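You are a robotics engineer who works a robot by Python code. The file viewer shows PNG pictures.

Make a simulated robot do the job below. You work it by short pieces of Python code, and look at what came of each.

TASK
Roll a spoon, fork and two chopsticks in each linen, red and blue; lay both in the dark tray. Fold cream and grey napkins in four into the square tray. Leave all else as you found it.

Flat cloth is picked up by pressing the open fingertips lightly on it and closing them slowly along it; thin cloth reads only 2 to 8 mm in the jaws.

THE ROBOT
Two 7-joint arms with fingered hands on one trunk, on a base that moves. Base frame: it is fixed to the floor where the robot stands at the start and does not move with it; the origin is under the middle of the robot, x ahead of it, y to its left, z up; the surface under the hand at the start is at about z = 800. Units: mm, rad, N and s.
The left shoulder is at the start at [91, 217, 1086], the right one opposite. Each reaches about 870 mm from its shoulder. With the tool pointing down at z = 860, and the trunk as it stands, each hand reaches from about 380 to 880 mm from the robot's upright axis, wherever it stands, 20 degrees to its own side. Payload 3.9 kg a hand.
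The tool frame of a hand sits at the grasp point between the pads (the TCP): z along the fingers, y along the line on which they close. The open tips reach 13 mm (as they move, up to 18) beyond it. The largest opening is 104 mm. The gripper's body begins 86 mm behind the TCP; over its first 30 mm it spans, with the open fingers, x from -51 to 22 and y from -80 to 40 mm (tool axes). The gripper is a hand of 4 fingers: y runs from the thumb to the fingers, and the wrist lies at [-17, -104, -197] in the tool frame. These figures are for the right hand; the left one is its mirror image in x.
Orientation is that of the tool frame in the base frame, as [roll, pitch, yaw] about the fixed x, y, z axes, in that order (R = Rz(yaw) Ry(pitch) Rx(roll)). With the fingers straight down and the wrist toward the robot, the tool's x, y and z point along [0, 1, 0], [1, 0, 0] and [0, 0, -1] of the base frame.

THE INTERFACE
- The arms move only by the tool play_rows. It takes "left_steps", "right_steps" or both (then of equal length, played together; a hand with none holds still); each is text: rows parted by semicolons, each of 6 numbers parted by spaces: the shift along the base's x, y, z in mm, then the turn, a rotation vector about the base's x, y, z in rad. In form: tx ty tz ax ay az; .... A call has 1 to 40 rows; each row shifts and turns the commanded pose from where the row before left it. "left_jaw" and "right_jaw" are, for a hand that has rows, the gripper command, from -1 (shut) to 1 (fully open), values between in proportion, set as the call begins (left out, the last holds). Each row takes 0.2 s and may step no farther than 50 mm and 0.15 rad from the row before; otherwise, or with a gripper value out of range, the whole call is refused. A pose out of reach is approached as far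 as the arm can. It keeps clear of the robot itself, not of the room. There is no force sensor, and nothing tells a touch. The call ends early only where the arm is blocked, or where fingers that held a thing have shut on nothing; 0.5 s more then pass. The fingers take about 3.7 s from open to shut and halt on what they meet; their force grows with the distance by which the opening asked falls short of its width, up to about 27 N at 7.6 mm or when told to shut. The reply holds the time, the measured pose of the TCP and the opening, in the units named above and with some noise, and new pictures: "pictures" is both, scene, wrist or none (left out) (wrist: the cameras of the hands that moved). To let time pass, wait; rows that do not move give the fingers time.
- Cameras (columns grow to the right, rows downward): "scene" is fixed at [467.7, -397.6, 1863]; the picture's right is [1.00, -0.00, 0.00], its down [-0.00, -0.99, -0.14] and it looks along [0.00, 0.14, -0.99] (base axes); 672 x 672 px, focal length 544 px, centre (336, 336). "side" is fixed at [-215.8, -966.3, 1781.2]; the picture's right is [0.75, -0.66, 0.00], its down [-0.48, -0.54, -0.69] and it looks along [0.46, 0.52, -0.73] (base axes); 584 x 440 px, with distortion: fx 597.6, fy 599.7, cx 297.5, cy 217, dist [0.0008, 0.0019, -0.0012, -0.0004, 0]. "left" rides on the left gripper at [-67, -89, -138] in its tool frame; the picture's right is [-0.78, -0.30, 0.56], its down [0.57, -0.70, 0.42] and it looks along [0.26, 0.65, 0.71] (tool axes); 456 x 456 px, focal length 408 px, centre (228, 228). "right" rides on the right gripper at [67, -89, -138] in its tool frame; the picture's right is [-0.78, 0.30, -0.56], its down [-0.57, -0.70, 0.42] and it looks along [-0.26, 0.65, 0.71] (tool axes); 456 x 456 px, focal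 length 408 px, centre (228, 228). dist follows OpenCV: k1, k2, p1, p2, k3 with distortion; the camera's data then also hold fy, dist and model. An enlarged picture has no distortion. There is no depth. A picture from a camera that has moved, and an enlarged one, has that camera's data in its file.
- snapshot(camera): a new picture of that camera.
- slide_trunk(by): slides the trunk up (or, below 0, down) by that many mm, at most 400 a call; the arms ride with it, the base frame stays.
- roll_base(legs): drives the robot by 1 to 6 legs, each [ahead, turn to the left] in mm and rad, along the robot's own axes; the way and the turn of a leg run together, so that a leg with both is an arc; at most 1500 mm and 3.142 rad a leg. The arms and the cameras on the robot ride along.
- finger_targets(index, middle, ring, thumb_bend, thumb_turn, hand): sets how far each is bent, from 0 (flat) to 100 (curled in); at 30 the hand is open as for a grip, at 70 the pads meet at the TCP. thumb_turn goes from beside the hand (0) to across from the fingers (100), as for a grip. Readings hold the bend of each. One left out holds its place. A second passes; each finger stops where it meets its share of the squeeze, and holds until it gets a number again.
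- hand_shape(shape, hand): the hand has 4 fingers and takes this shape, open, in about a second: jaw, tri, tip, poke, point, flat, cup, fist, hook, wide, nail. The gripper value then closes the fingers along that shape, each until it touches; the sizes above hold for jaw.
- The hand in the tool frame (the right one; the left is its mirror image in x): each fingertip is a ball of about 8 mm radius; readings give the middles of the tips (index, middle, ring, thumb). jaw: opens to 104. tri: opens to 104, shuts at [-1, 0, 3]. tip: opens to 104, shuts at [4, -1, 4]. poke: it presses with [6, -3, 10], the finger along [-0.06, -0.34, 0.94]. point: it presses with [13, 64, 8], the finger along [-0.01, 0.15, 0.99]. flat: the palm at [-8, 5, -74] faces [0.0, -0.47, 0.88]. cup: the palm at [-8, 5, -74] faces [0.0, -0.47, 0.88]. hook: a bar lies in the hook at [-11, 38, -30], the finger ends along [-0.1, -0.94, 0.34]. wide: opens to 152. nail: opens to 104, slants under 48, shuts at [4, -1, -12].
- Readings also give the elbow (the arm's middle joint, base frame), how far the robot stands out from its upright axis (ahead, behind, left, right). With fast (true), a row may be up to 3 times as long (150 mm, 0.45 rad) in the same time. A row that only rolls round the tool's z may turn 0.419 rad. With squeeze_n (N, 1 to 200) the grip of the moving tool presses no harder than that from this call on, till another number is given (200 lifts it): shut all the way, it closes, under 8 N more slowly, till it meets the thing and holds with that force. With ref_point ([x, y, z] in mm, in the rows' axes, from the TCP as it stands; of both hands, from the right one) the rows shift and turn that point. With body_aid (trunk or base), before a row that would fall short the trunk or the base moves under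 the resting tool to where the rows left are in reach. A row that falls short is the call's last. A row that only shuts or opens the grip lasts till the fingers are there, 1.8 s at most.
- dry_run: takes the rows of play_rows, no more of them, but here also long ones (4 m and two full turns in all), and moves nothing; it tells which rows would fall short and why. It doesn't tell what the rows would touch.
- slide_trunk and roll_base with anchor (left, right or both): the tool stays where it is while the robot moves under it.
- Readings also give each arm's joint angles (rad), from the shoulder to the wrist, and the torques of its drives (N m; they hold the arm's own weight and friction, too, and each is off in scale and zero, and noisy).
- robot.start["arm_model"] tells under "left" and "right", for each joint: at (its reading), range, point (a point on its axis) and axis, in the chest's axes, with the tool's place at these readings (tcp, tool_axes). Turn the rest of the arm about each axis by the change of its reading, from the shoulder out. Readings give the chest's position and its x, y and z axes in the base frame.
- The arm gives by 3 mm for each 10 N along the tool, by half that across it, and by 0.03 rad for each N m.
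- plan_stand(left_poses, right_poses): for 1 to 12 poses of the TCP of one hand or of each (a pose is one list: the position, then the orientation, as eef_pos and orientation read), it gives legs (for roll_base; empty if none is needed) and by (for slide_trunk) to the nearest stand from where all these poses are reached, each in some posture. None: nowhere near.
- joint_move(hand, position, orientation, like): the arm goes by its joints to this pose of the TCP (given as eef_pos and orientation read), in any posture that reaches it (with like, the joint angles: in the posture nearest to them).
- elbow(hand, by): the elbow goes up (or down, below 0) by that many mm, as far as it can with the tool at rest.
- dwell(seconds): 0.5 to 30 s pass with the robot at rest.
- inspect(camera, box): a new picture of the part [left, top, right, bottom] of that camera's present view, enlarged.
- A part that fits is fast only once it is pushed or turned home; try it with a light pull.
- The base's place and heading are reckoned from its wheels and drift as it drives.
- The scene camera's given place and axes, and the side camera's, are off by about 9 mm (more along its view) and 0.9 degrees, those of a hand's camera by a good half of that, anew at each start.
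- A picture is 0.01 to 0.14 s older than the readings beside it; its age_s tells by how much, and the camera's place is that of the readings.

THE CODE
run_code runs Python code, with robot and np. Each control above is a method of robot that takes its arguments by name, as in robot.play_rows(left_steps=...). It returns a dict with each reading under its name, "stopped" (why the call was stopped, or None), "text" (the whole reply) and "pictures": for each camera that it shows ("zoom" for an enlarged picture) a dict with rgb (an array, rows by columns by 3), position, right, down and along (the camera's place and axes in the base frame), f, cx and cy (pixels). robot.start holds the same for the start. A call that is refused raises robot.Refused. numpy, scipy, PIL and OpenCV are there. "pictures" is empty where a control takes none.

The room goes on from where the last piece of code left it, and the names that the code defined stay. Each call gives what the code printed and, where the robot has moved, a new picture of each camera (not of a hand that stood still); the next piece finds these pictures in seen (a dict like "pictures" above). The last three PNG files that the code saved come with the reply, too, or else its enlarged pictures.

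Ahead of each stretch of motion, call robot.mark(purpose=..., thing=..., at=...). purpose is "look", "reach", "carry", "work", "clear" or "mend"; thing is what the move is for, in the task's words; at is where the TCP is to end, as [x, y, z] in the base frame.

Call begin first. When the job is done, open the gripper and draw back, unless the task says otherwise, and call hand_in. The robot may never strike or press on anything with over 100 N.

Request:
begin()

```text
The code runs in /workdir/runs/start0.
clock: 0.0
left_eef_pos: [603.5, -31.0, 970.4]
left_orientation: [3.138, 0.004, 1.562]
left_grip_width: 103.6
left_shape: jaw
left_bend: [30.0, 30.0, 30.0, 30.0, 98.0]
left_fingertips: [[-12.4, 58.7, 3.2], [10.6, 59.9, 3.3], [34.8, 59.4, -0.7], [0.4, -60.2, 1.1]]
left_joint angles: [1.588, 0.723, -1.122, 1.48, -2.019, 1.447, -2.065]
left_joint torques: [18.35, 4.46, 9.97, -0.34, -0.07, -0.54, 0.01]
left_elbow: [365.1, 301.2, 1130.9]
right_eef_pos: [365.1, -483.5, 988.1]
right_orientation: [-3.138, -0.005, 1.571]
right_grip_width: 103.6
right_shape: jaw
right_bend: [30.0, 30.0, 30.0, 30.0, 98.0]
right_fingertips: [[12.2, 58.8, 3.5], [-11.1, 59.0, 3.7], [-34.6, 58.6, 0.4], [0.6, -59.8, 0.9]]
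right_joint angles: [-0.483, 1.068, 1.045, 2.32, 1.447, -1.611, 0.215]
right_joint torques: [2.17, 10.03, 6.74, 0.49, -0.86, 0.71, 0.1]
right_elbow: [-15.1, -484.0, 965.9]
trunk travel left (down, up): [-519.0, 421.0]
robot x, y, heading: [1.6, 3.4, -0.002]
stands out: [680.0, 240.0, 370.0, 550.0]
chest position: [0.1, -0.2, 1066.4]
chest axes: [[1.0, 0.0, -0.0001], [0.0, 1.0, 0.0001], [0.0001, -0.0001, 1.0]]
at 0 s; pictures: scene, right, left, side
```

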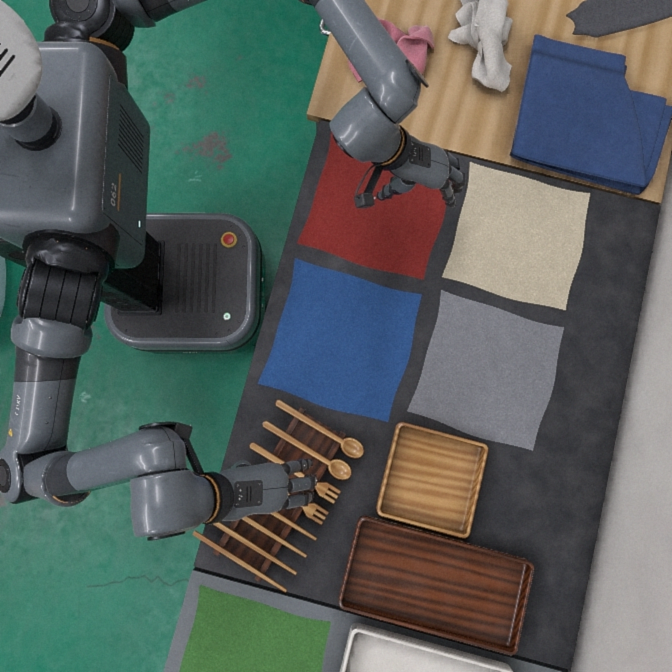

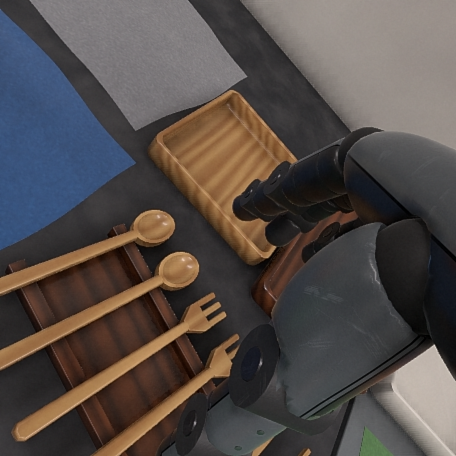

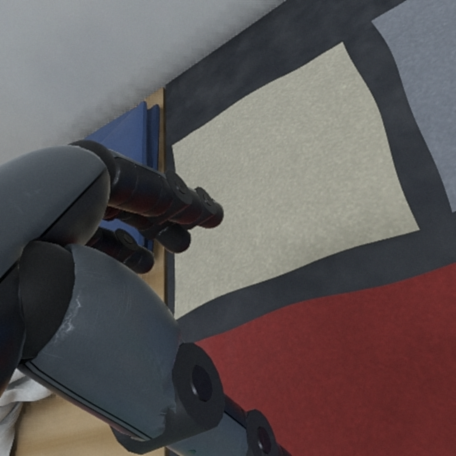

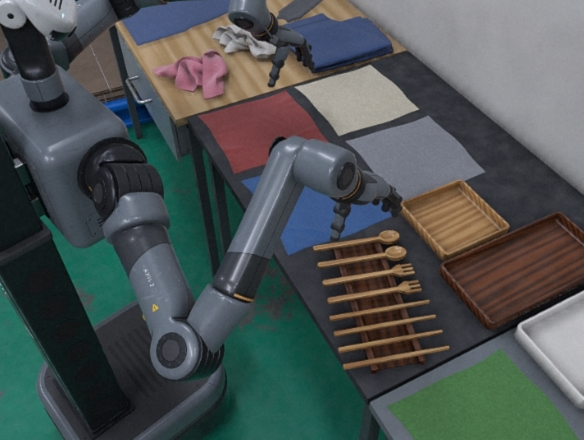

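```python
import numpy as np, cv2, json
from PIL import Image
print(robot.start.keys())
print(json.dumps(robot.start["arm_model"],default=lambda x: np.array(x).tolist()))
for k,p in robot.start["pictures"].items():
    print(k,{a:(np.round(b,4).tolist() if a not in('rgb','model') else '') for a,b in p.items()})
r=robot.inspect(camera="scene",box=[180,380,400,600])
print(r['text'])
p=r['pictures']['zoom']; print({a:(b if a!='rgb' else b.shape) for a,b in p.items()})
Image.fromarray(p['rgb']).save('a.png')
r=robot.inspect(camera="side",box=[290,210,470,390])
Image.fromarray(r['pictures']['zoom']['rgb']).save('b.png')
r=robot.inspect(camera="scene",box=[250,120,610,480])
Image.fromarray(r['pictures']['zoom']['rgb']).save('c.png')
```

```text
dict_keys(['stopped', 'text', 'clock', 'left_eef_pos', 'left_orientation', 'left_grip_width', 'left_shape', 'left_bend', 'left_fingertips', 'left_joint angles', 'left_joint torques', 'left_elbow', 'right_eef_pos', 'right_orientation', 'right_grip_width', 'right_shape', 'right_bend', 'right_fingertips', 'right_joint angles', 'right_joint torques', 'right_elbow', 'trunk travel left (down, up)', 'robot x, y, heading', 'stands out', 'chest position', 'chest axes', 'pictures', 'arm_model'])
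{"left": {"at": [1.58825, 0.72222, -1.12155, 1.48091, -2.01952, 1.44688, -2.06507], "range": [[-1.15192, 2.96706], [-0.40143, 2.56563], [-2.56563, 2.56563], [0.03491, 2.51327], [-2.86234, 2.86234], [-2.00713, 2.00713], [-3.00197, 3.00197]], "point": [[69.8, 153.7, 0.1], [90.4, 217.0, 20.0], [169.5, 250.6, 31.8], [364.9, 301.6, 64.8], [439.2, 219.9, 89.0], [498.2, -12.2, 100.3], [531.4, -12.7, 56.5]], "axis": [[0.0, -0.9554, -0.2954], [-0.0175, -0.2953, 0.9552], [-0.912, -0.3868, -0.1363], [0.1937, -0.1133, -0.9745], [-0.4419, 0.8768, -0.1898], [0.7052, 0.4703, 0.5307], [-0.6049, 0.0084, 0.7963]], "slides": [false, false, false, false, false, false, false], "tcp": [603.2, -30.7, -95.7], "tool_axes": [[0.0088, 1.0, -0.0039], [1.0, -0.0088, 0.0039], [0.0039, -0.004, -1.0]]}, "right": {"at": [-0.48415, 1.06867, 1.04563, 2.32024, 1.44635, -1.61111, 0.2145], "range": [[-1.15192, 2.96706], [-0.40143, 2.56563], [-2.56563, 2.56563], [0.03491, 2.51327], [-2.86234, 2.86234], [-2.00713, 2.00713], [-3.00197, 3.00197]], "point": [[69.8, -153.4, 0.1], [60.3, -222.2, 2.4], [31.3, -296.1, -32.5], [-14.9, -483.7, -100.0], [75.1, -489.6, -31.8], [261.3, -501.0, 118.9], [294.2, -500.8, 74.9]], "axis": [[0.0, -0.9553, 0.2957], [-0.8851, 0.1376, 0.4445], [-0.3345, -0.8522, -0.4022], [-0.6037, -0.134, 0.7859], [0.7577, 0.2104, 0.6178], [0.1713, -0.9775, 0.1229], [0.5987, 0.0042, -0.801]], "slides": [false, false, false, false, false, false, false], "tcp": [364.9, -483.2, -77.9], "tool_axes": [[-0.0007, 1.0, 0.0047], [1.0, 0.0007, -0.0039], [-0.0039, 0.0047, -1.0]]}}
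scene {'position': [467.7, -397.6, 1863.0], 'right': [1.0, -0.0004, 0.0], 'down': [-0.0004, -0.9895, -0.1442], 'along': [0.0001, 0.1442, -0.9895], 'f': 544.5, 'cx': 336.0, 'cy': 336.0, 'age_s': 0.103, 'rgb': ''}
right {'position': [276.0, -417.0, 1127.2], 'right': [0.2985, -0.7785, 0.5523], 'down': [-0.7038, -0.5703, -0.4237], 'along': [0.6448, -0.2622, -0.718], 'f': 408.3, 'cx': 228.0, 'cy': 228.0, 'age_s': 0.096, 'rgb': ''}
left {'position': [513.6, -95.2, 1108.5], 'right': [-0.3021, -0.7753, -0.5547], 'down': [-0.6942, 0.5778, -0.4293], 'along': [0.6533, 0.2554, -0.7127], 'f': 408.3, 'cx': 228.0, 'cy': 228.0, 'age_s': 0.09, 'rgb': ''}
side {'position': [-215.8, -966.3, 1781.2], 'right': [0.7488, -0.6627, 0.0], 'down': [-0.4811, -0.5436, -0.6877], 'along': [0.4558, 0.515, -0.726], 'f': 597.6, 'cx': 297.5, 'cy': 217.0, 'fy': 599.7, 'dist': [0.0008, 0.0019, -0.0012, -0.0004, 0.0], 'model': '', 'age_s': 0.085, 'rgb': ''}
3.05 times; it has an f, cx and cy of its own
{'position': array([ 467.7, -397.6, 1863. ]), 'right': array([ 1.e+00, -4.e-04,  0.e+00]), 'down': array([-4.000e-04, -9.895e-01, -1.442e-01]), 'along': array([ 1.000e-04,  1.442e-01, -9.895e-01]), 'f': 1663.2, 'cx': 476.5, 'cy': -134.4, 'age_s': 0.103, 'rgb': (672, 672, 3)}
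at 0 s; pictures: a.png, b.png, c.png
```

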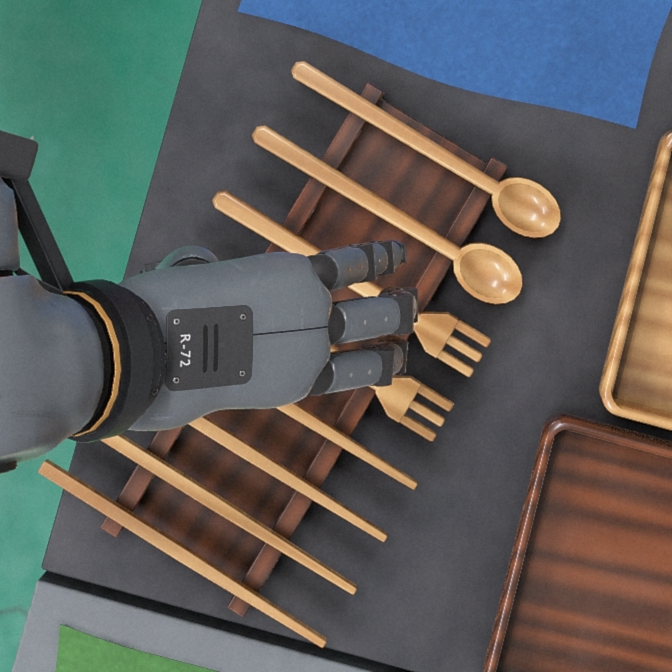

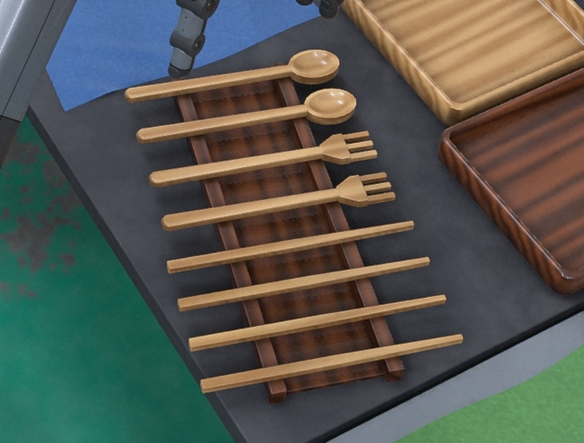

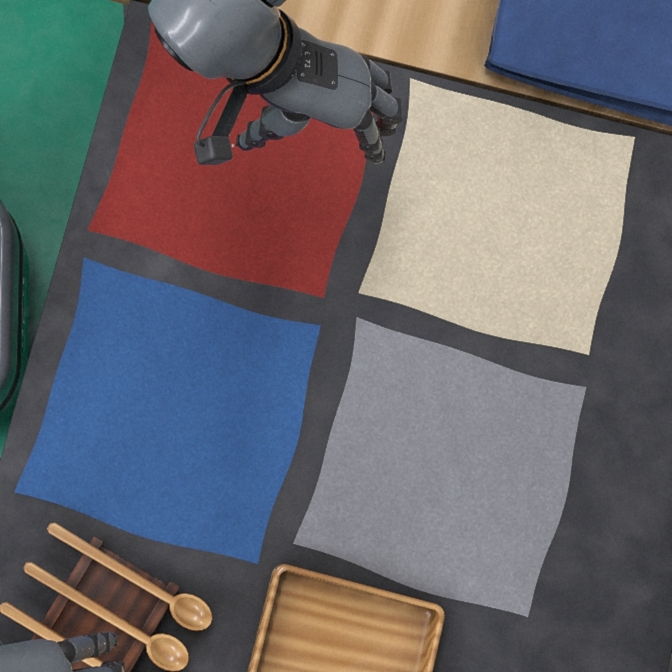

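```python
from scipy.spatial.transform import Rotation as Rot
def ray(p,u,v):
    d=np.array(p['along'])+np.array(p['right'])*(u-p['cx'])/p['f']+np.array(p['down'])*(v-p['cy'])/p.get('fy',p['f'])
    return np.array(p['position'],float),d/np.linalg.norm(d)
def onz(p,u,v,z=800):
    o,d=ray(p,u,v); return o+d*(z-o[2])/d[2]
def proj(p,X):
    X=np.array(X,float)-np.array(p['position']); z=X@np.array(p['along'])
    return np.stack([p['cx']+p['f']*(X@np.array(p['right']))/z,p['cy']+p.get('fy',p['f'])*(X@np.array(p['down']))/z],-1)
def tri(*obs):
    A=np.zeros((3,3));b=np.zeros(3);rs=[]
    for p,u,v in obs:
        o,d=ray(p,u,v);M=np.eye(3)-np.outer(d,d);A+=M;b+=M@o;rs.append((o,M))
    X=np.linalg.solve(A,b); return X,[round(float(np.linalg.norm(M@(X-o))),1) for o,M in rs]
def zoom(cam,box,name=None):
    p=robot.inspect(camera=cam,box=[int(b) for b in box])['pictures']['zoom']
    if name: Image.fromarray(p['rgb']).save(name)
    return p
np.set_printoptions(precision=1,suppress=True,linewidth=150)
S0=robot.start['pictures']
zc=zoom('scene',[250,120,610,480])
za=zoom('scene',[180,380,400,600])
zb=zoom('side',[290,210,470,390])
zd=zoom('side',[190,50,500,284],'a.png')
ze=zoom('scene',[330,410,560,660],'b.png')
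zf=zoom('side',[390,170,584,340],'c.png')
```

```text
at 0 s; pictures: a.png, b.png, c.png
```

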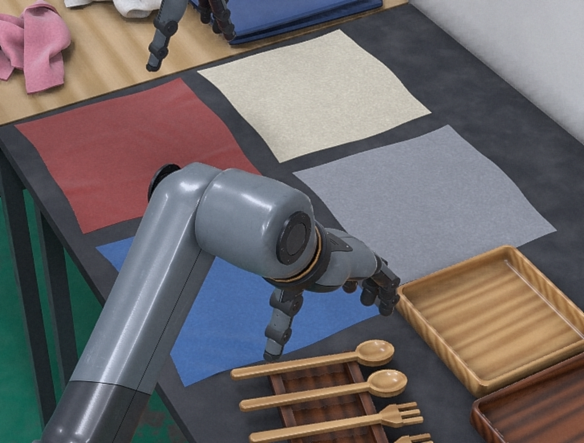

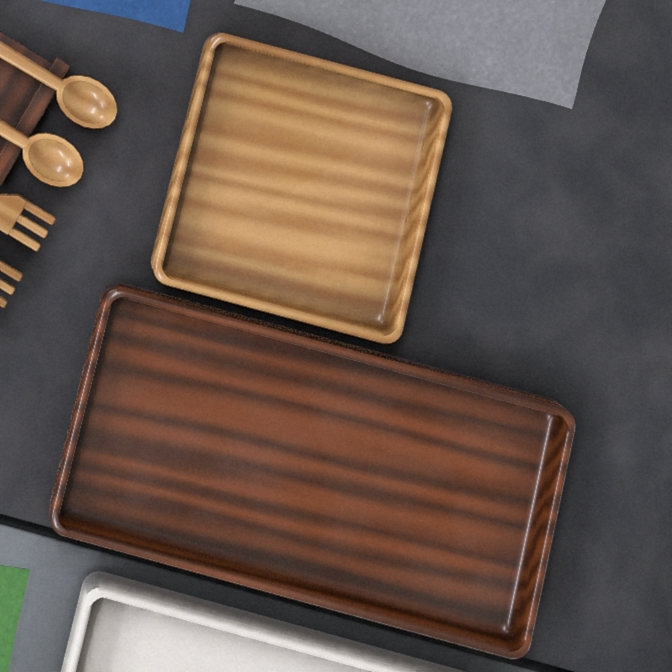

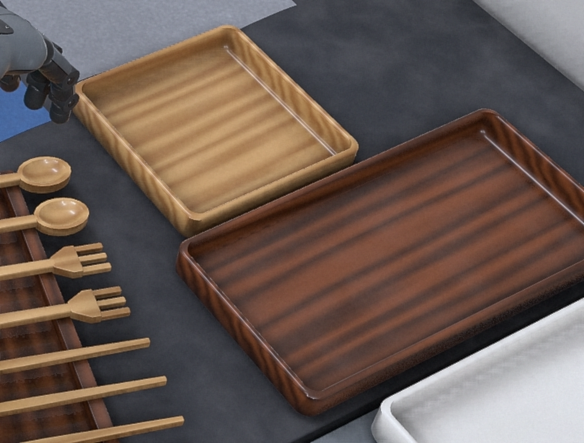

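```python
obs={
'cream_FL':((410,78),(198,71)), # near-left in table terms
'cream_far_left':((635,137),(339,29)),
'cream_far_right':((589,355),(432,112)),
'cream_near_right':((359,292),(280,162)),
'grey_near_left':((357,317),(292,173)),
'grey_far_left':((586,387),(448,125)),
'grey_far_right':((528,617),(557,231)),
'red_near_right':((89,230),(83,233)),
'blue_near_left':((84,257),(96,247)),
'blue_near_right':((15,491),(185,386)),
}
for k,(a,b) in obs.items():
    X,e=tri((zc,*a),(zd,*b)); print(k,X,e,onz(zc,*a),onz(zd,*b))
print('hand L')
L=S0['left'];R=S0['right']
for k,uv in {'cream_far_right':(343,42),'cream_near_right':(419,231),'grey_far_left':(371,21),'cream_far_left':(172,146),'cream_nl':(175,319)}.items():
    print(k,onz(L,*uv))
print('hand R')
for k,uv in {'grey_far_right':(247,77),'grey_near_right':(136,130),'blue_far_right':(135,162)}.items():
    print(k,onz(R,*uv))
for k,uv in {'grey_near_right':(294,543),'blue_far_right':(259,563),'blue_far_left':(320,324),'red_far_right':(324,298)}.items():
    print(k,onz(zc,*uv))
print('red',onz(zd,15,125),onz(zd,181,78))
cut={'s1h':((296,68),(127,95)),'s1b':((526,207),(314,64)),'s2h':((256,132),(138,136)),'s2b':((488,273),(331,103)),'f1h':((216,198),(151,178)),
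'f1t':((481,359),(375,143)),'f2t':((444,422),(390,186)),'c1t':((416,486),(413,225)),'c2t':((385,538),(429,261)),'c3t':((355,590),(445,299)),'c4t':((325,642),(462,338)),'c4h':((42,467),(202,384))}
for k,(a,b) in cut.items():
    X,e=tri((za,*a),(zb,*b)); print(k,X,e)
for k,(a,b) in {'sq1':((213,35),(76,85)),'sq2':((449,97),(230,26)),'sq3':((398,341),(357,147)),'sq4':((154,272),(190,220)),'d1':((112,288),(181,245)),'d2':((573,412),(490,110)),'d4':((54,530),(310,398))}.items():
    X,e=tri((ze,*a),(zf,*b)); print(k,X,e)
```

```text
cream_FL [747.9 130.7 783.7] [1.5, 1.5] [744.6 121.5 800. ] [731.6 114.1 800. ]
cream_far_left [992.1  61.4 788.1] [4.8, 4.8] [989.4  52.7 800. ] [974.6  52.8 800. ]
cream_far_right [ 922.6 -188.1  797.7] [3.4, 3.4] [ 923.9 -191.   800. ] [ 917.3 -187.7  800. ]
cream_near_right [ 681.5 -118.3  791.5] [2.0, 2.0] [ 681.1 -122.1  800. ] [ 672.6 -123.9  800. ]
grey_near_left [ 678.6 -145.4  790.1] [2.3, 2.3] [ 678.1 -149.6  800. ] [ 668.3 -151.8  800. ]
grey_far_left [ 917.9 -222.4  796.1] [3.4, 3.4] [ 918.6 -225.5  800. ] [ 910.8 -223.1  800. ]
grey_far_right [ 843.5 -463.2  800. ] [1.5, 1.5] [ 844.6 -464.4  800. ] [ 842.2 -462.2  800. ]
red_near_right [389.1 -48.4 787.5] [0.6, 0.6] [390.4 -53.  800. ] [381.2 -59.4 800. ]
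blue_near_left [384.7 -80.  787.8] [0.5, 0.5] [385.3 -83.2 800. ] [377.6 -91.4 800. ]
blue_near_right [ 315.3 -335.3  792.8] [0.6, 0.6] [ 315.9 -335.2  800. ] [ 311.8 -340.4  800. ]
hand L
cream_far_right [ 918.8 -198.8  800. ]
cream_near_right [ 673.9 -127.8  800. ]
grey_far_left [ 916.1 -233.5  800. ]
cream_far_left [981.1  42.5 800. ]
cream_nl [738.9 107.9 800. ]
hand R
grey_far_right [ 837.4 -470.5  800. ]
grey_near_right [ 605.7 -394.9  800. ]
blue_far_right [ 567.4 -413.9  800. ]
grey_near_right [ 606.1 -389.1  800. ]
blue_far_right [ 569.5 -409.6  800. ]
blue_far_left [ 638.4 -157.2  800. ]
red_far_right [ 643.3 -128.7  800. ]
red [447.3 187.1 800. ] [700.4 117.4 800. ]
s1h [ 354.7 -372.6  815.3] [0.3, 0.3]
s1b [ 497.9 -457.6  820.2] [0.4, 0.4]
s2h [ 330.6 -412.2  816. ] [0.1, 0.1]
s2b [ 474.8 -497.5  821.2] [0.1, 0.1]
f1h [ 307.2 -452.6  818.5] [0.2, 0.2]
f1t [ 470.9 -549.3  818.8] [0.8, 0.8]
f2t [ 448.1 -586.2  816.5] [0.3, 0.3]
c1t [ 431.6 -623.6  817.1] [0.6, 0.6]
c2t [ 413.5 -653.7  817.9] [1.2, 1.2]
c3t [ 395.9 -683.7  817.3] [1.4, 1.4]
c4t [ 378.5 -713.5  817.1] [1.8, 1.8]
c4h [ 206.3 -612.7  817.9] [1.2, 1.2]
sq1 [ 586.4 -411.8  828.1] [0.1, 0.1]
sq2 [ 748.9 -453.2  825.9] [1.8, 1.8]
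sq3 [ 707.4 -615.7  828.3] [1.4, 1.4]
sq4 [ 543.4 -571.9  824.7] [0.4, 0.4]
d1 [ 515.4 -583.2  826.7] [1.0, 1.0]
d2 [ 825.4 -663.7  828.2] [1.2, 1.2]
d4 [ 474.4 -737.   827.7] [0.8, 0.8]
at 0 s; pictures: none, as the robot has not moved
```

```python
z1=zoom('scene',[260,385,372,497],'a.png')
z2=zoom('side',[310,222,427,310],'b.png')
z3=zoom('side',[130,120,450,440],'c.png')
```

```text
at 0 s; pictures: a.png, b.png, c.png
```

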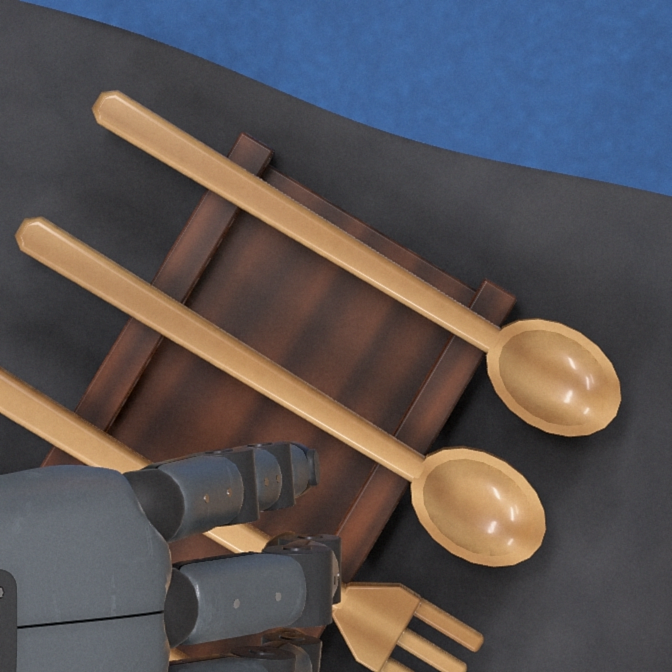

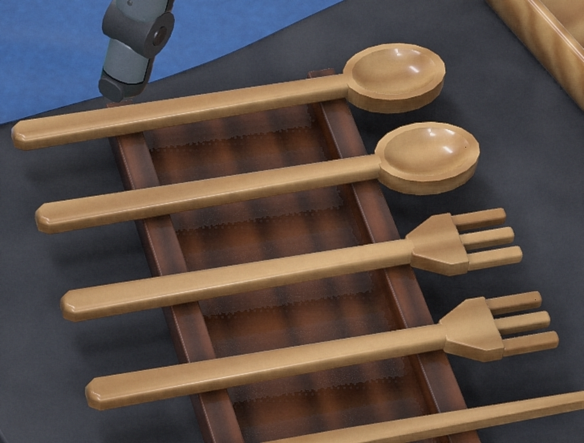

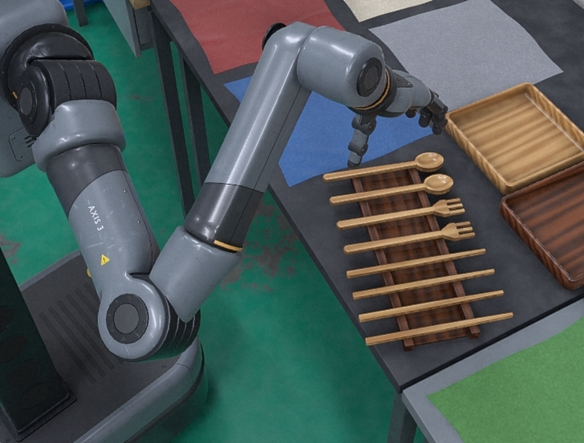

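```python
z4=zoom('right',[0,190,266,456],'a.png')
z5=zoom('left',[160,20,440,300],'b.png')
z6=zoom('scene',[185,495,335,645],'c.png')
```

```text
at 0 s; pictures: a.png, b.png, c.png
```

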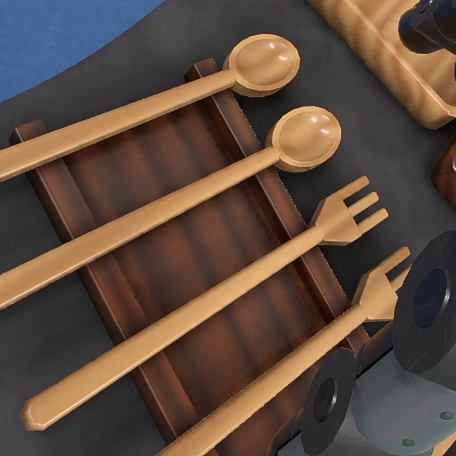

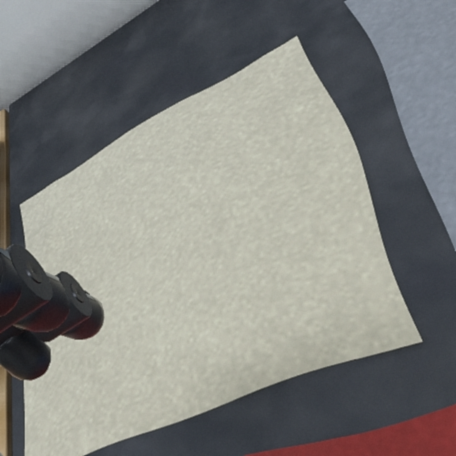

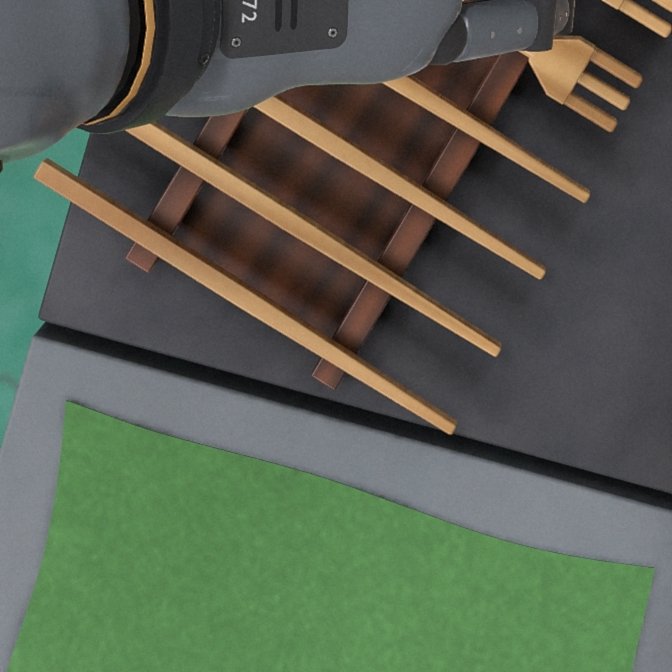

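```python
from scipy.optimize import least_squares
OBS=[]  # (camname, pic, pointname, u, v)
def add(cam,p,d):
    for k,(u,v) in d.items(): OBS.append((cam,{a:b for a,b in p.items() if a!='rgb'},k,u,v))
add('scene',zc,{'T_cnl':(410,78),'T_cfl':(635,137),'T_cfr':(589,355),'T_cnr':(359,292),'T_gnl':(357,317),'T_gfl':(586,387),'T_gfr':(528,617),'T_gnr':(294,543),'T_rnr':(89,230),'T_rfr':(324,298),'T_bnl':(84,257),'T_bfl':(320,324),'T_bfr':(259,563),'T_bnr':(15,491)})
add('side',zd,{'T_cnl':(198,71),'T_cfl':(339,29),'T_cfr':(432,112),'T_cnr':(280,162),'T_gnl':(292,173),'T_gfl':(448,125),'T_gfr':(557,231),'T_rnr':(83,233),'T_bnl':(96,247),'T_bnr':(185,386),'T_rnl':(15,125),'T_rfl':(181,78)})
add('left',L,{'T_cfr':(343,42),'T_cnr':(419,231),'T_gfl':(371,21),'T_cfl':(172,146),'T_cnl':(175,319)})
add('right',R,{'T_gfr':(247,77),'T_gnr':(136,130),'T_bfr':(135,162)})
add('scene',z1,{'s1b':(554,377),'s2b':(479,507),'s1h':(108,106),'s2h':(32,234),'rk1':(258,140),'rk2':(502,288),'f1t1':(480,643)})
add('side',z2,{'s1b':(394,70),'s2b':(427,151),'s1h':(24,128),'s2h':(48,210),'f1h':(73,298),'f2h':(98,386),'rk2':(321,71),'f1t1':(502,211),'f2t1':(538,294)})
add('right',z4,{'s1b':(264,61),'s2b':(307,135),'f1h':(36,410),'rk1':(26,123),'rk2':(203,61),'f1t1':(364,179),'f2t1':(405,250)})
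add('scene',za,{'f1h':(222,201),'f2t1':(450,405),'c1t':(414,485),'c2t':(383,537),'c3t':(353,589),'c4t':(323,641),'c4h':(44,467)})
add('side',zb,{'c1t':(411,224),'c2t':(427,260),'c3t':(443,298),'c4t':(460,337),'c4h':(204,382)})
def corr(p,c,cam):
    q=dict(p); A=np.array([p['right'],p['down'],p['along']],float).T
    q['position']=np.array(p['position'])+A@c[:3]
    A2=A@Rot.from_rotvec(c[3:]).as_matrix()
    q['right'],q['down'],q['along']=A2.T
    return q
CAMS=['scene','side','left','right']
KNOWN={}
def ba(zt_prior=(800,6)):
    names=sorted({o[2] for o in OBS})
    X0=[]
    for n in names:
        ob=[(o[1],o[3],o[4]) for o in OBS if o[2]==n]
        X0.append(onz(*ob[0],z=800 if n[0]=='T' else 818) if n not in KNOWN else KNOWN[n][0])
    def res(x):
        c=x[:24].reshape(4,6)*[1,1,1,1e-3,1e-3,1e-3]; zt=x[24]; P=dict(zip(names,x[25:].reshape(-1,3))); r=[]
        for cam,p,n,u,v in OBS:
            q=corr(p,c[CAMS.index(cam)],cam); e=proj(q,P[n])-[u,v]
            dist=np.linalg.norm(P[n]-q['position']); r+=list(e*dist/p['f']/(1.0 if cam in('scene','side') else 0.8))
        for i,cam in enumerate(CAMS):
            s=1 if i<2 else .6
            r+=list(c[i,:3]/(np.array([5,5,8])*s))+list(c[i,3:]/(0.009*s))
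        for n in names:
            if n[0]=='T': r.append((P[n][2]-zt)/0.3)
            if n in KNOWN: r+=list((P[n]-KNOWN[n][0])/KNOWN[n][1])
            r.append((P[n][2]-818)/200)
        r.append((zt-zt_prior[0])/zt_prior[1])
        return np.array(r)
    s=least_squares(res,np.r_[np.zeros(24),800,np.ravel(X0)],loss='soft_l1',f_scale=1.5)
    C=dict(zip(CAMS,s.x[:24].reshape(4,6)*[1,1,1,1e-3,1e-3,1e-3]))
    cov=np.linalg.inv(s.jac.T@s.jac)
    print('zt',round(s.x[24],1),'+-',round(np.sqrt(cov[24,24]),1),'rms',np.sqrt(np.mean(s.fun**2)).round(2))
    for k in C: print(k,C[k][:3],C[k][3:]*57.3)
    return C,s.x[24],dict(zip(names,s.x[25:].reshape(-1,3)))
CC,ZT,PT=ba()
for k,v in PT.items(): print(k,v)
def cc(p,cam): return corr(p,CC[cam],cam)
print('table edge',onz(cc(S0['scene'],'scene'),317,121,ZT),onz(cc(z6,'scene'),40,319,ZT),onz(cc(z6,'scene'),672,493,ZT))
```

```text
zt 798.9 +- 3.5 rms 0.43
scene [-0.3 -3.8  5.5] [-0.5 -0.1  0.1]
side [-1.1  1.8  2.2] [0.1 0.2 0.8]
left [-0.7 -2.7  1.4] [-0.3 -0.2  0.2]
right [ 0.4  1.4 -3.4] [ 0.2  0.  -0.4]
T_bfl [ 636.1 -162.8  798.9]
T_bfr [ 567.5 -413.6  798.9]
T_bnl [384.9 -89.6 798.9]
T_bnr [ 315.2 -339.6  798.9]
T_cfl [983.9  45.  798.9]
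T_cfr [ 920.1 -196.5  799. ]
T_cnl [741.9 111.6 798.9]
T_cnr [ 678.  -127.4  798.9]
T_gfl [ 915.3 -230.7  799. ]
T_gfr [ 841.6 -469.   798.9]
T_gnl [ 675.1 -155.2  798.9]
T_gnr [ 604.9 -393.8  799. ]
T_rfl [711.2 115.  798.9]
T_rfr [ 641.  -134.5  798.9]
T_rnl [459.5 189.6 798.9]
T_rnr [389.4 -58.7 799. ]
c1t [ 428.4 -625.3  819. ]
c2t [ 410.3 -655.2  819.5]
c3t [ 392.6 -685.   818.7]
c4h [ 206.8 -614.1  821.9]
c4t [ 375.1 -714.6  818.3]
f1h [ 310.5 -456.3  823.1]
f1t1 [ 473.2 -542.   820. ]
f2h [ 290.2 -491.1  818. ]
f2t1 [ 450.2 -579.2  820.5]
rk1 [ 403.6 -388.4  813.6]
rk2 [ 480.7 -435.1  813.9]
s1b [ 496.6 -461.3  823.5]
s1h [ 357.  -377.8  823.8]
s2b [ 473.2 -500.9  823.3]
s2h [ 333.6 -417.3  824.3]
table edge [427.6 203.1 798.9] [ 202.2 -678.5  798.9] [ 464.  -746.9  798.9]
at 0 s; pictures: none, as the robot has not moved
```

```python
TH=np.radians(-16.0)
U=np.array([np.cos(TH),np.sin(TH),0]);V=np.array([-np.sin(TH),np.cos(TH),0]);Z=np.array([0,0,1.])
def W(u,v,z=0): return u*U+v*V+z*Z
def T(X): X=np.array(X,float); return np.stack([X@U,X@V,X@Z],-1)
for k,v in PT.items(): print(k,T(v),end='; ')
print()
for k,X in {'sq1':[586.4,-411.8,828],'sq2':[748.9,-453.2,826],'sq3':[707.4,-615.7,828],'sq4':[543.4,-571.9,825],'d1':[515.4,-583.2,827],'d2':[825.4,-663.7,828],'d4':[474.4,-737,828]}.items(): print(k,T(X),end='; ')
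print()
def Rt(yaw_deg,lean=0,side=0):
    # fingers down, tool y at heading yaw_deg; lean>0: fingers point toward +tool y (wrist goes down to thumb side)
    a=np.radians(yaw_deg); y=np.array([np.cos(a),np.sin(a),0]); z=np.array([0,0,-1.]); x=np.cross(y,z)
    M=np.array([x,y,z]).T
    return M@Rot.from_rotvec([-np.radians(lean),0,0]).as_matrix()@Rot.from_rotvec([0,np.radians(side),0]).as_matrix()
def rpy(M): return Rot.from_matrix(M).as_euler('xyz').tolist()
def Mof(o): return Rot.from_euler('xyz',o).as_matrix()
AM=robot.start['arm_model']
def fk(h,q):
    m=AM[h]; Rm=np.eye(3); t=np.zeros(3); pts=[]
    for i in range(7):
        a=np.array(m['axis'][i]);a=a/np.linalg.norm(a);p=np.array(m['point'][i])
        pts.append(Rm@p+t)
        Ri=Rot.from_rotvec(a*(q[i]-m['at'][i])).as_matrix()
        t=Rm@(p-Ri@p)+t; Rm=Rm@Ri
    return Rm@np.array(m['tcp'])+t, Rm@np.array(m['tool_axes']).T, np.array(pts)
def ik(h,P,M,stand=(0,0,0,1066.4),q0=None):
    m=AM[h]; lo,hi=np.array(m['range']).T
    Rb=Rot.from_rotvec([0,0,stand[2]]).as_matrix(); Pc=Rb.T@(np.array(P)-[stand[0],stand[1],stand[3]]); Mc=Rb.T@M
    q0=np.array(m['at'] if q0 is None else q0); q0=np.clip(q0,lo+.031,hi-.031)
    def f(q):
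        p,Rm,_=fk(h,q); return np.r_[(p-Pc),300*Rot.from_matrix(Rm@Mc.T).as_rotvec(),0.5*(q-q0)]
    s=least_squares(f,q0,bounds=(lo+.03,hi-.03),max_nfev=60)
    return s.x,np.linalg.norm(s.fun[:6])
print(Rt(0,20)[:,2])
def pose(P,M): return list(map(float,P))+rpy(M)
right=[pose([420,-415,820],Rt(60)),pose([290,-665,820],Rt(60)),pose(W(570,215,815),Rt(-16)),pose(W(570,-110,815),Rt(-16)),pose(W(410,120,812),Rt(-16)),pose(W(630,120,812),Rt(-16)),pose(W(410,-205,812),Rt(-16)),pose(W(630,-205,812),Rt(-16))]
left=[pose(W(410,290,812),Rt(-16)),pose(W(630,290,812),Rt(-16)),pose(W(410,-15,812),Rt(-16)),pose(W(630,-15,812),Rt(-16))]
r=robot.plan_stand(left_poses=left,right_poses=right); print(r['text'])
for h,ps in(('right',right),('left',left)):
    for p in ps:
        q,e=ik(h,p[:3],Mof(p[3:])); print(h,np.array(p[:3]),q.round(2),round(e,1))
```

```text
T_bfl [656.4  18.8 798.9]; T_bfr [ 659.5 -241.2  798.9]; T_bnl [394.7  20.  798.9]; T_bnr [ 396.6 -239.6  798.9]; T_cfl [933.4 314.5 798.9]; T_cfr [938.7  64.7 799. ]; T_cnl [682.4 311.8 798.9]; T_cnr [686.8  64.4 798.9]; T_gfl [943.4  30.5 799. ]; T_gfr [ 938.3 -218.8  798.9]; T_gnl [691.8  36.9 798.9]; T_gnr [ 690.  -211.8  799. ]; T_rfl [652.  306.6 798.9]; T_rfr [653.3  47.4 798.9]; T_rnl [389.4 308.9 798.9]; T_rnr [390.5  50.9 799. ]; c1t [ 584.2 -483.   819. ]; c2t [ 575.  -516.8  819.5]; c3t [ 566.2 -550.3  818.7]; c4h [ 368.1 -533.3  821.9]; c4t [ 557.5 -583.5  818.3]; f1h [ 424.3 -353.   823.1]; f1t1 [ 604.3 -390.5  820. ]; f2h [ 414.3 -392.1  818. ]; f2t1 [ 592.4 -432.7  820.5]; rk1 [ 495.  -262.1  813.6]; rk2 [ 581.9 -285.7  813.9]; s1b [ 604.5 -306.5  823.5]; s1h [ 447.3 -264.8  823.8]; s2b [ 592.9 -351.   823.3]; s2h [ 435.7 -309.1  824.3]; 
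sq1 [ 677.2 -234.2  828. ]; sq2 [ 844.8 -229.2  826. ]; sq3 [ 849.7 -396.9  828. ]; sq4 [ 680. -400.  825.]; d1 [ 656.2 -418.5  827. ]; d2 [ 976.4 -410.5  828. ]; d4 [ 659.2 -577.7  828. ]; 
[ 0.3  0.  -0.9]
legs: [[0.0, -0.464], [167.7, 0.0], [0.0, 0.464]]
by: 200.0
right [ 420. -415.  820.] [-0.2  0.9  0.5  2.   1.6 -1.6 -0.8] 0.0
right [ 290. -665.  820.] [-0.2  1.1  0.8  1.3  1.6 -2.  -1.5] 0.0
right [607.2  49.6 815. ] [-1.1  2.5  1.1  2.3  0.9 -0.8  2. ] 188.2
right [ 517.6 -262.9  815. ] [-1.1  2.3  0.7  2.2  0.8 -0.8  1.8] 0.0
right [427.2   2.3 812. ] [-1.1  2.5  1.1  2.5  1.  -1.   2.1] 103.7
right [638.7 -58.3 812. ] [-1.1  2.5  1.   2.1  0.9 -0.8  1.9] 134.5
right [ 337.6 -310.1  812. ] [-1.1  1.7  0.4  2.5  0.3 -0.8  1.6] 79.6
right [ 549.1 -370.7  812. ] [-1.1  2.2  0.7  2.   0.9 -0.6  1.5] 0.0
left [474.1 165.8 812. ] [ 1.2  1.5 -1.3  2.2 -2.   0.8 -2.2] 0.0
left [685.5 105.1 812. ] [ 1.2  0.9 -1.1  1.3 -1.9  0.9 -2.7] 0.0
left [ 390.  -127.4  812. ] [ 1.4  0.5 -1.3  2.  -2.3  1.5 -1.6] 0.0
left [ 601.5 -188.1  812. ] [ 1.5  0.2 -1.3  1.1 -2.2  1.1 -2.2] 0.0
at 0 s; pictures: scene, side
```

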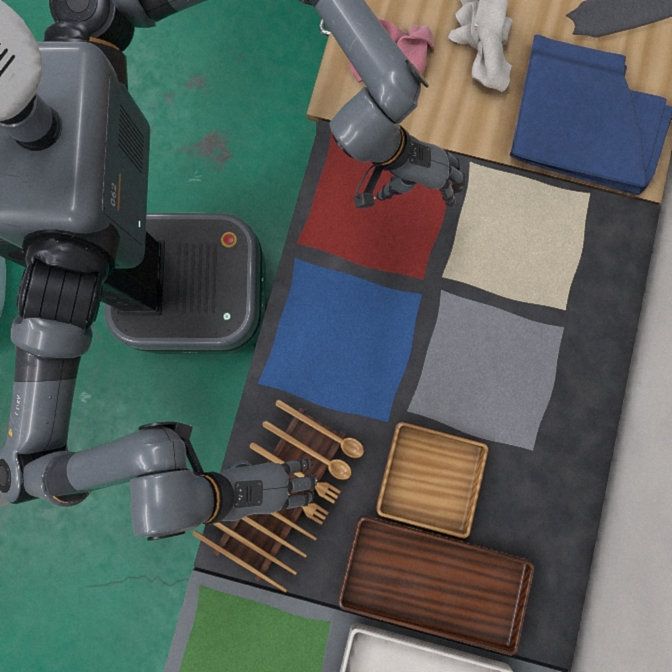

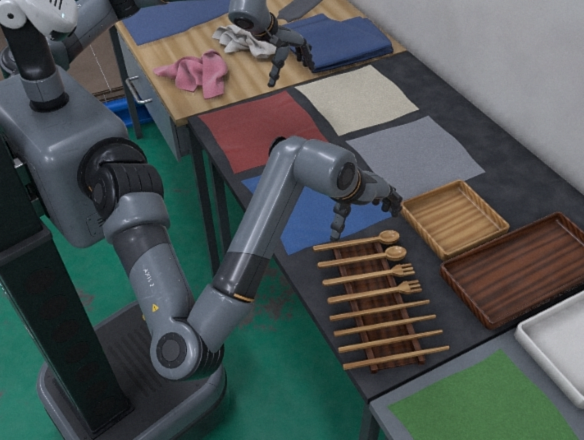

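```python
ST=dict(robot.start)
def upd(r):
    global ST,LAST
    LAST=r
    for k,v in r.items():
        if k not in('pictures','text'): ST[k]=v
    return r
CMD={h:(np.array(ST[h+'_eef_pos'],float),Mof(ST[h+'_orientation'])) for h in('left','right')}
def fmt(rows): return '; '.join(' '.join('%.4f'%x for x in r) for r in rows)
def longrows(h,wps,start=None):
    P,M=start or CMD[h]; rows=[]
    for P2,M2 in wps:
        rows.append(np.r_[np.array(P2)-P,Rot.from_matrix(M2@M.T).as_rotvec()]); P,M=np.array(P2,float),M2
    return rows
def dry(**kw):
    a={h+'_steps':fmt(longrows(h,w)) for h,w in kw.items()}
    r=robot.dry_run(**a); print(r['text']); return r
for p in right: print('R',np.array(p[:3]),robot.plan_stand(right_poses=[p])['text'].replace('\n',' '))
for p in left: print('L',np.array(p[:3]),robot.plan_stand(left_poses=[p])['text'].replace('\n',' '))
r=dry(right=[([420,-415,880],Rt(60)),([420,-415,820],Rt(60)),([420,-415,880],Rt(60)),(W(570,-110,880),Rt(-16)),(W(570,-110,815),Rt(-16)),(W(570,-110,880),Rt(-16)),([290,-665,880],Rt(60)),([290,-665,820],Rt(60))])
print(r.keys())
```

```text
R [ 420. -415.  820.] legs: [] by: 0.0
R [ 290. -665.  820.] legs: [[0.0, -1.571], [75.0, 0.0], [0.0, 1.571]] by: 0.0
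R [607.2  49.6 815. ] legs: [[75.0, 0.0]] by: 0.0
R [ 517.6 -262.9  815. ] legs: [] by: 0.0
R [427.2   2.3 812. ] legs: [] by: 0.0
R [638.7 -58.3 812. ] legs: [[75.0, 0.0]] by: 0.0
R [ 337.6 -310.1  812. ] legs: [] by: 100.0
R [ 549.1 -370.7  812. ] legs: [] by: 0.0
L [474.1 165.8 812. ] legs: [] by: 0.0
L [685.5 105.1 812. ] legs: [] by: 0.0
L [ 390.  -127.4  812. ] legs: [] by: 0.0
L [ 601.5 -188.1  812. ] legs: [[0.0, -1.571], [75.0, 0.0], [0.0, 1.571]] by: 0.0
every row is in reach
right fingertips at the last pose, as now bent (base frame): [[309.0, -608.0, 817.0], [329.0, -618.0, 816.0], [350.0, -631.0, 820.0], [260.0, -717.0, 819.0]]
dict_keys(['stopped', 'text', 'every row is in reach', 'right fingertips at the last pose, as now bent (base frame)', 'pictures'])
at 0 s; pictures: scene, side
```

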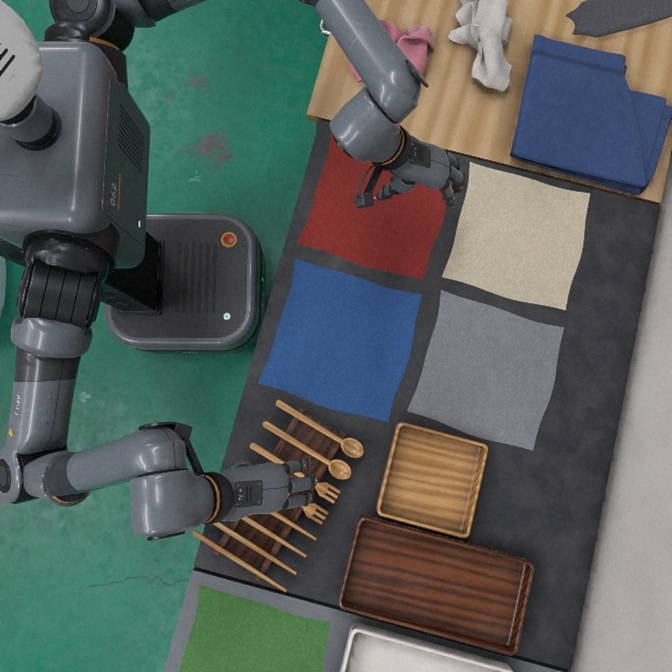

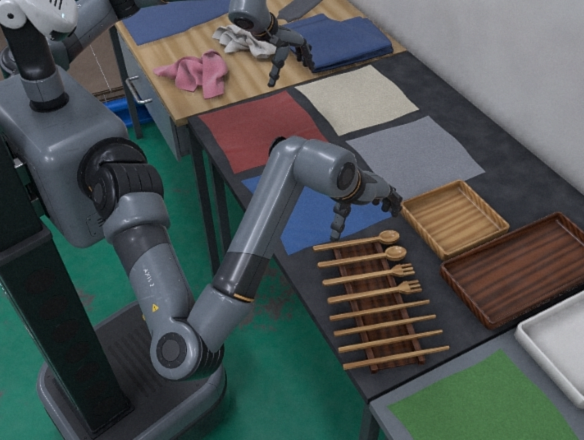

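```python
Y=Rt(-16)
def two(vc,d=95):
    us=[(630,880,0),(630,812,0),(570,880,10),(510,825,20),(460,900,0),(410,812,0),(500,920,0),(620,830,0)]
    return dict(left=[(W(u,vc+d,z),Rt(-16,l)) for u,z,l in us],right=[(W(u,vc-d,z),Rt(-16,l)) for u,z,l in us])
for vc in(-110,178):
    a=two(vc)
    a['left']=[(W(560,330,950),Y)]+a['left']; a['right']=[(W(570,-110,880),Y)]+a['right']
    print('---',vc); dry(**a)
print('--- red place')
dry(left=[(W(520,480,980),Y),(W(520,480,980),Y),(W(520,480,980),Y),(W(520,480,980),Y)],right=[([420,-415,880],Rt(60)),(W(570,-110,880),Y),(W(560,180,880),Y),(W(560,180,815),Y)]);
```

```text
--- -110
right hand would fall short: row 6, 7, 8, 9 (row 6: joint 1, 4 at its end (1 is at the shoulder); short by 89.0 mm and 0.332 rad; another posture of the arm reaches the last pose; with body_aid the robot looks for a place from which the rows are in reach)
left fingertips at the last pose, as now bent (base frame): [[645.0, -213.0, 827.0], [652.0, -191.0, 826.0], [659.0, -168.0, 830.0], [534.0, -169.0, 829.0]]
right fingertips at the last pose, as now bent (base frame): [[599.0, -373.0, 827.0], [594.0, -395.0, 826.0], [586.0, -418.0, 830.0], [482.0, -351.0, 829.0]]
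--- 178
every row is in reach
left fingertips at the last pose, as now bent (base frame): [[724.0, 64.0, 827.0], [732.0, 86.0, 826.0], [738.0, 109.0, 830.0], [613.0, 108.0, 829.0]]
right fingertips at the last pose, as now bent (base frame): [[679.0, -96.0, 827.0], [673.0, -118.0, 826.0], [666.0, -141.0, 830.0], [561.0, -75.0, 829.0]]
--- red place
left hand would fall short: row 1, 2, 3, 4 (row 1: joint 7 at its end (1 is at the shoulder); short by 39.0 mm and 0.035 rad; another posture of the arm reaches the last pose; with body_aid the robot looks for a place from which the rows are in reach)
left fingertips at the last pose, as now bent (base frame): [[685.0, 290.0, 977.0], [693.0, 312.0, 976.0], [699.0, 335.0, 980.0], [574.0, 335.0, 979.0]]
right fingertips at the last pose, as now bent (base frame): [[648.0, 14.0, 812.0], [643.0, -8.0, 811.0], [635.0, -31.0, 815.0], [530.0, 35.0, 814.0]]
at 0 s; pictures: scene, side
```

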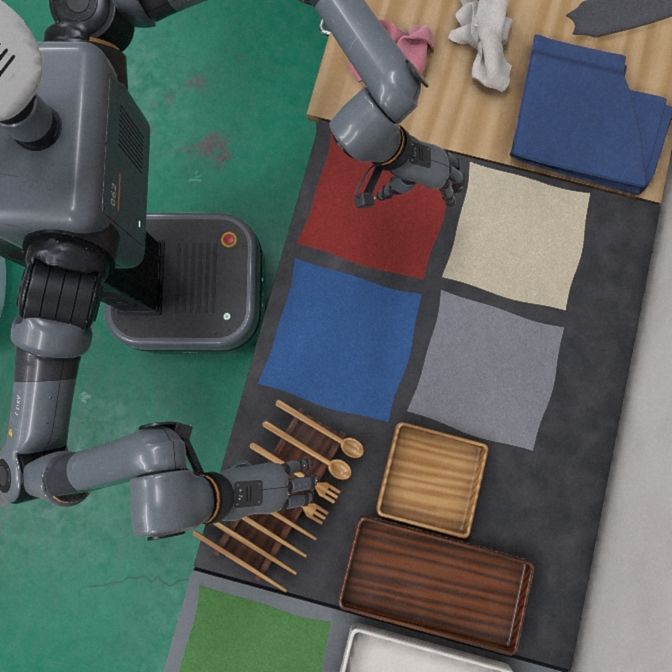

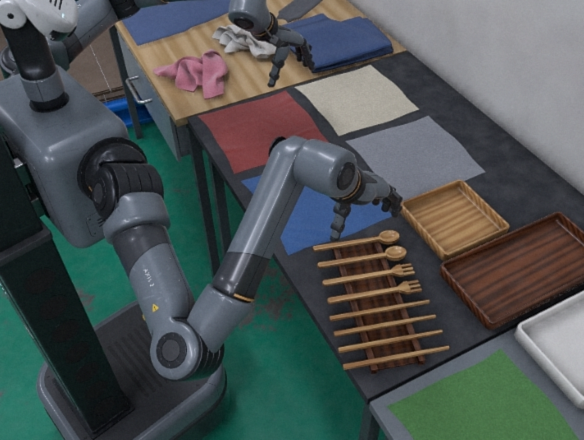

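```python
A=np.array([np.cos(np.radians(-30.9)),np.sin(np.radians(-30.9)),0]);B=np.array([-A[1],A[0],0])
def RK(a,b,z): return a*A+b*B+z*Z
for k in['s1h','s1b','s2h','s2b','f1h','f1t1','f2h','f2t1','c1t','c2t','c3t','c4t','c4h','rk1','rk2']: print(k,np.array([PT[k]@A,PT[k]@B,PT[k][2]]),end='; ')
print()
def low(w,dz): return [(np.array(p,float)-[0,0,dz],M) for p,M in w]
def dry2(**kw):
    a={h+'_steps':fmt(longrows(h,w)) for h,w in kw.items()}
    r=robot.dry_run(**a); print(' | '.join(l for l in r['text'].split('\n') if 'fingertips at' not in l))
for dz in(100,150):
    print('=====',dz)
    for vc in(-110,178):
        a=two(vc)
        a['left']=[(W(560,330,950),Y)]+a['left']; a['right']=[(W(570,-110,880),Y)]+a['right']
        dry2(**{h:low(w,dz) for h,w in a.items()})
    dry2(left=low([(W(600,400,950),Y)]*4,dz),right=low([([420,-415,880],Rt(59)),(W(570,-110,880),Y),(W(560,180,880),Y),(W(560,180,815),Y)],dz))
    dry2(right=low([(RK(583,-140,880),Rt(59)),(RK(583,-140,818),Rt(59)),(RK(583,-403,880),Rt(59)),(RK(583,-403,818),Rt(59))],dz))
```

```text
s1h [ 500.3 -140.8  823.8]; s1b [ 663.  -140.8  823.5]; s2h [ 500.6 -186.7  824.3]; s2b [ 663.2 -186.8  823.3]; f1h [ 500.8 -232.1  823.1]; f1t1 [ 684.4 -222.   820. ]; f2h [ 501.2 -272.3  818. ]; f2t1 [ 683.7 -265.8  820.5]; c1t [ 688.7 -316.5  819. ]; c2t [ 688.5 -351.5  819.5]; c3t [ 688.6 -386.2  818.7]; c4t [ 688.8 -420.6  818.3]; c4h [ 492.8 -420.7  821.9]; rk1 [ 545.7 -126.   813.6]; rk2 [ 635.8 -126.5  813.9]; 
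===== 100
right hand would fall short: row 6, 7, 8 (row 6: joint 1, 4 at its end (1 is at the shoulder); short by 29.0 mm and 0.105 rad; another posture of the arm reaches the last pose; with body_aid the robot looks for a place from which the rows are in reach)
every row is in reach
every row is in reach
every row is in reach
===== 150
right hand would fall short: row 7, 9 (row 7: joint 1, 2 at its end (1 is at the shoulder); short by 5.0 mm and 0.0 rad; another posture of the arm reaches the last pose; with body_aid the robot looks for a place from which the rows are in reach)
every row is in reach
every row is in reach
every row is in reach
at 0 s; pictures: scene, side
```

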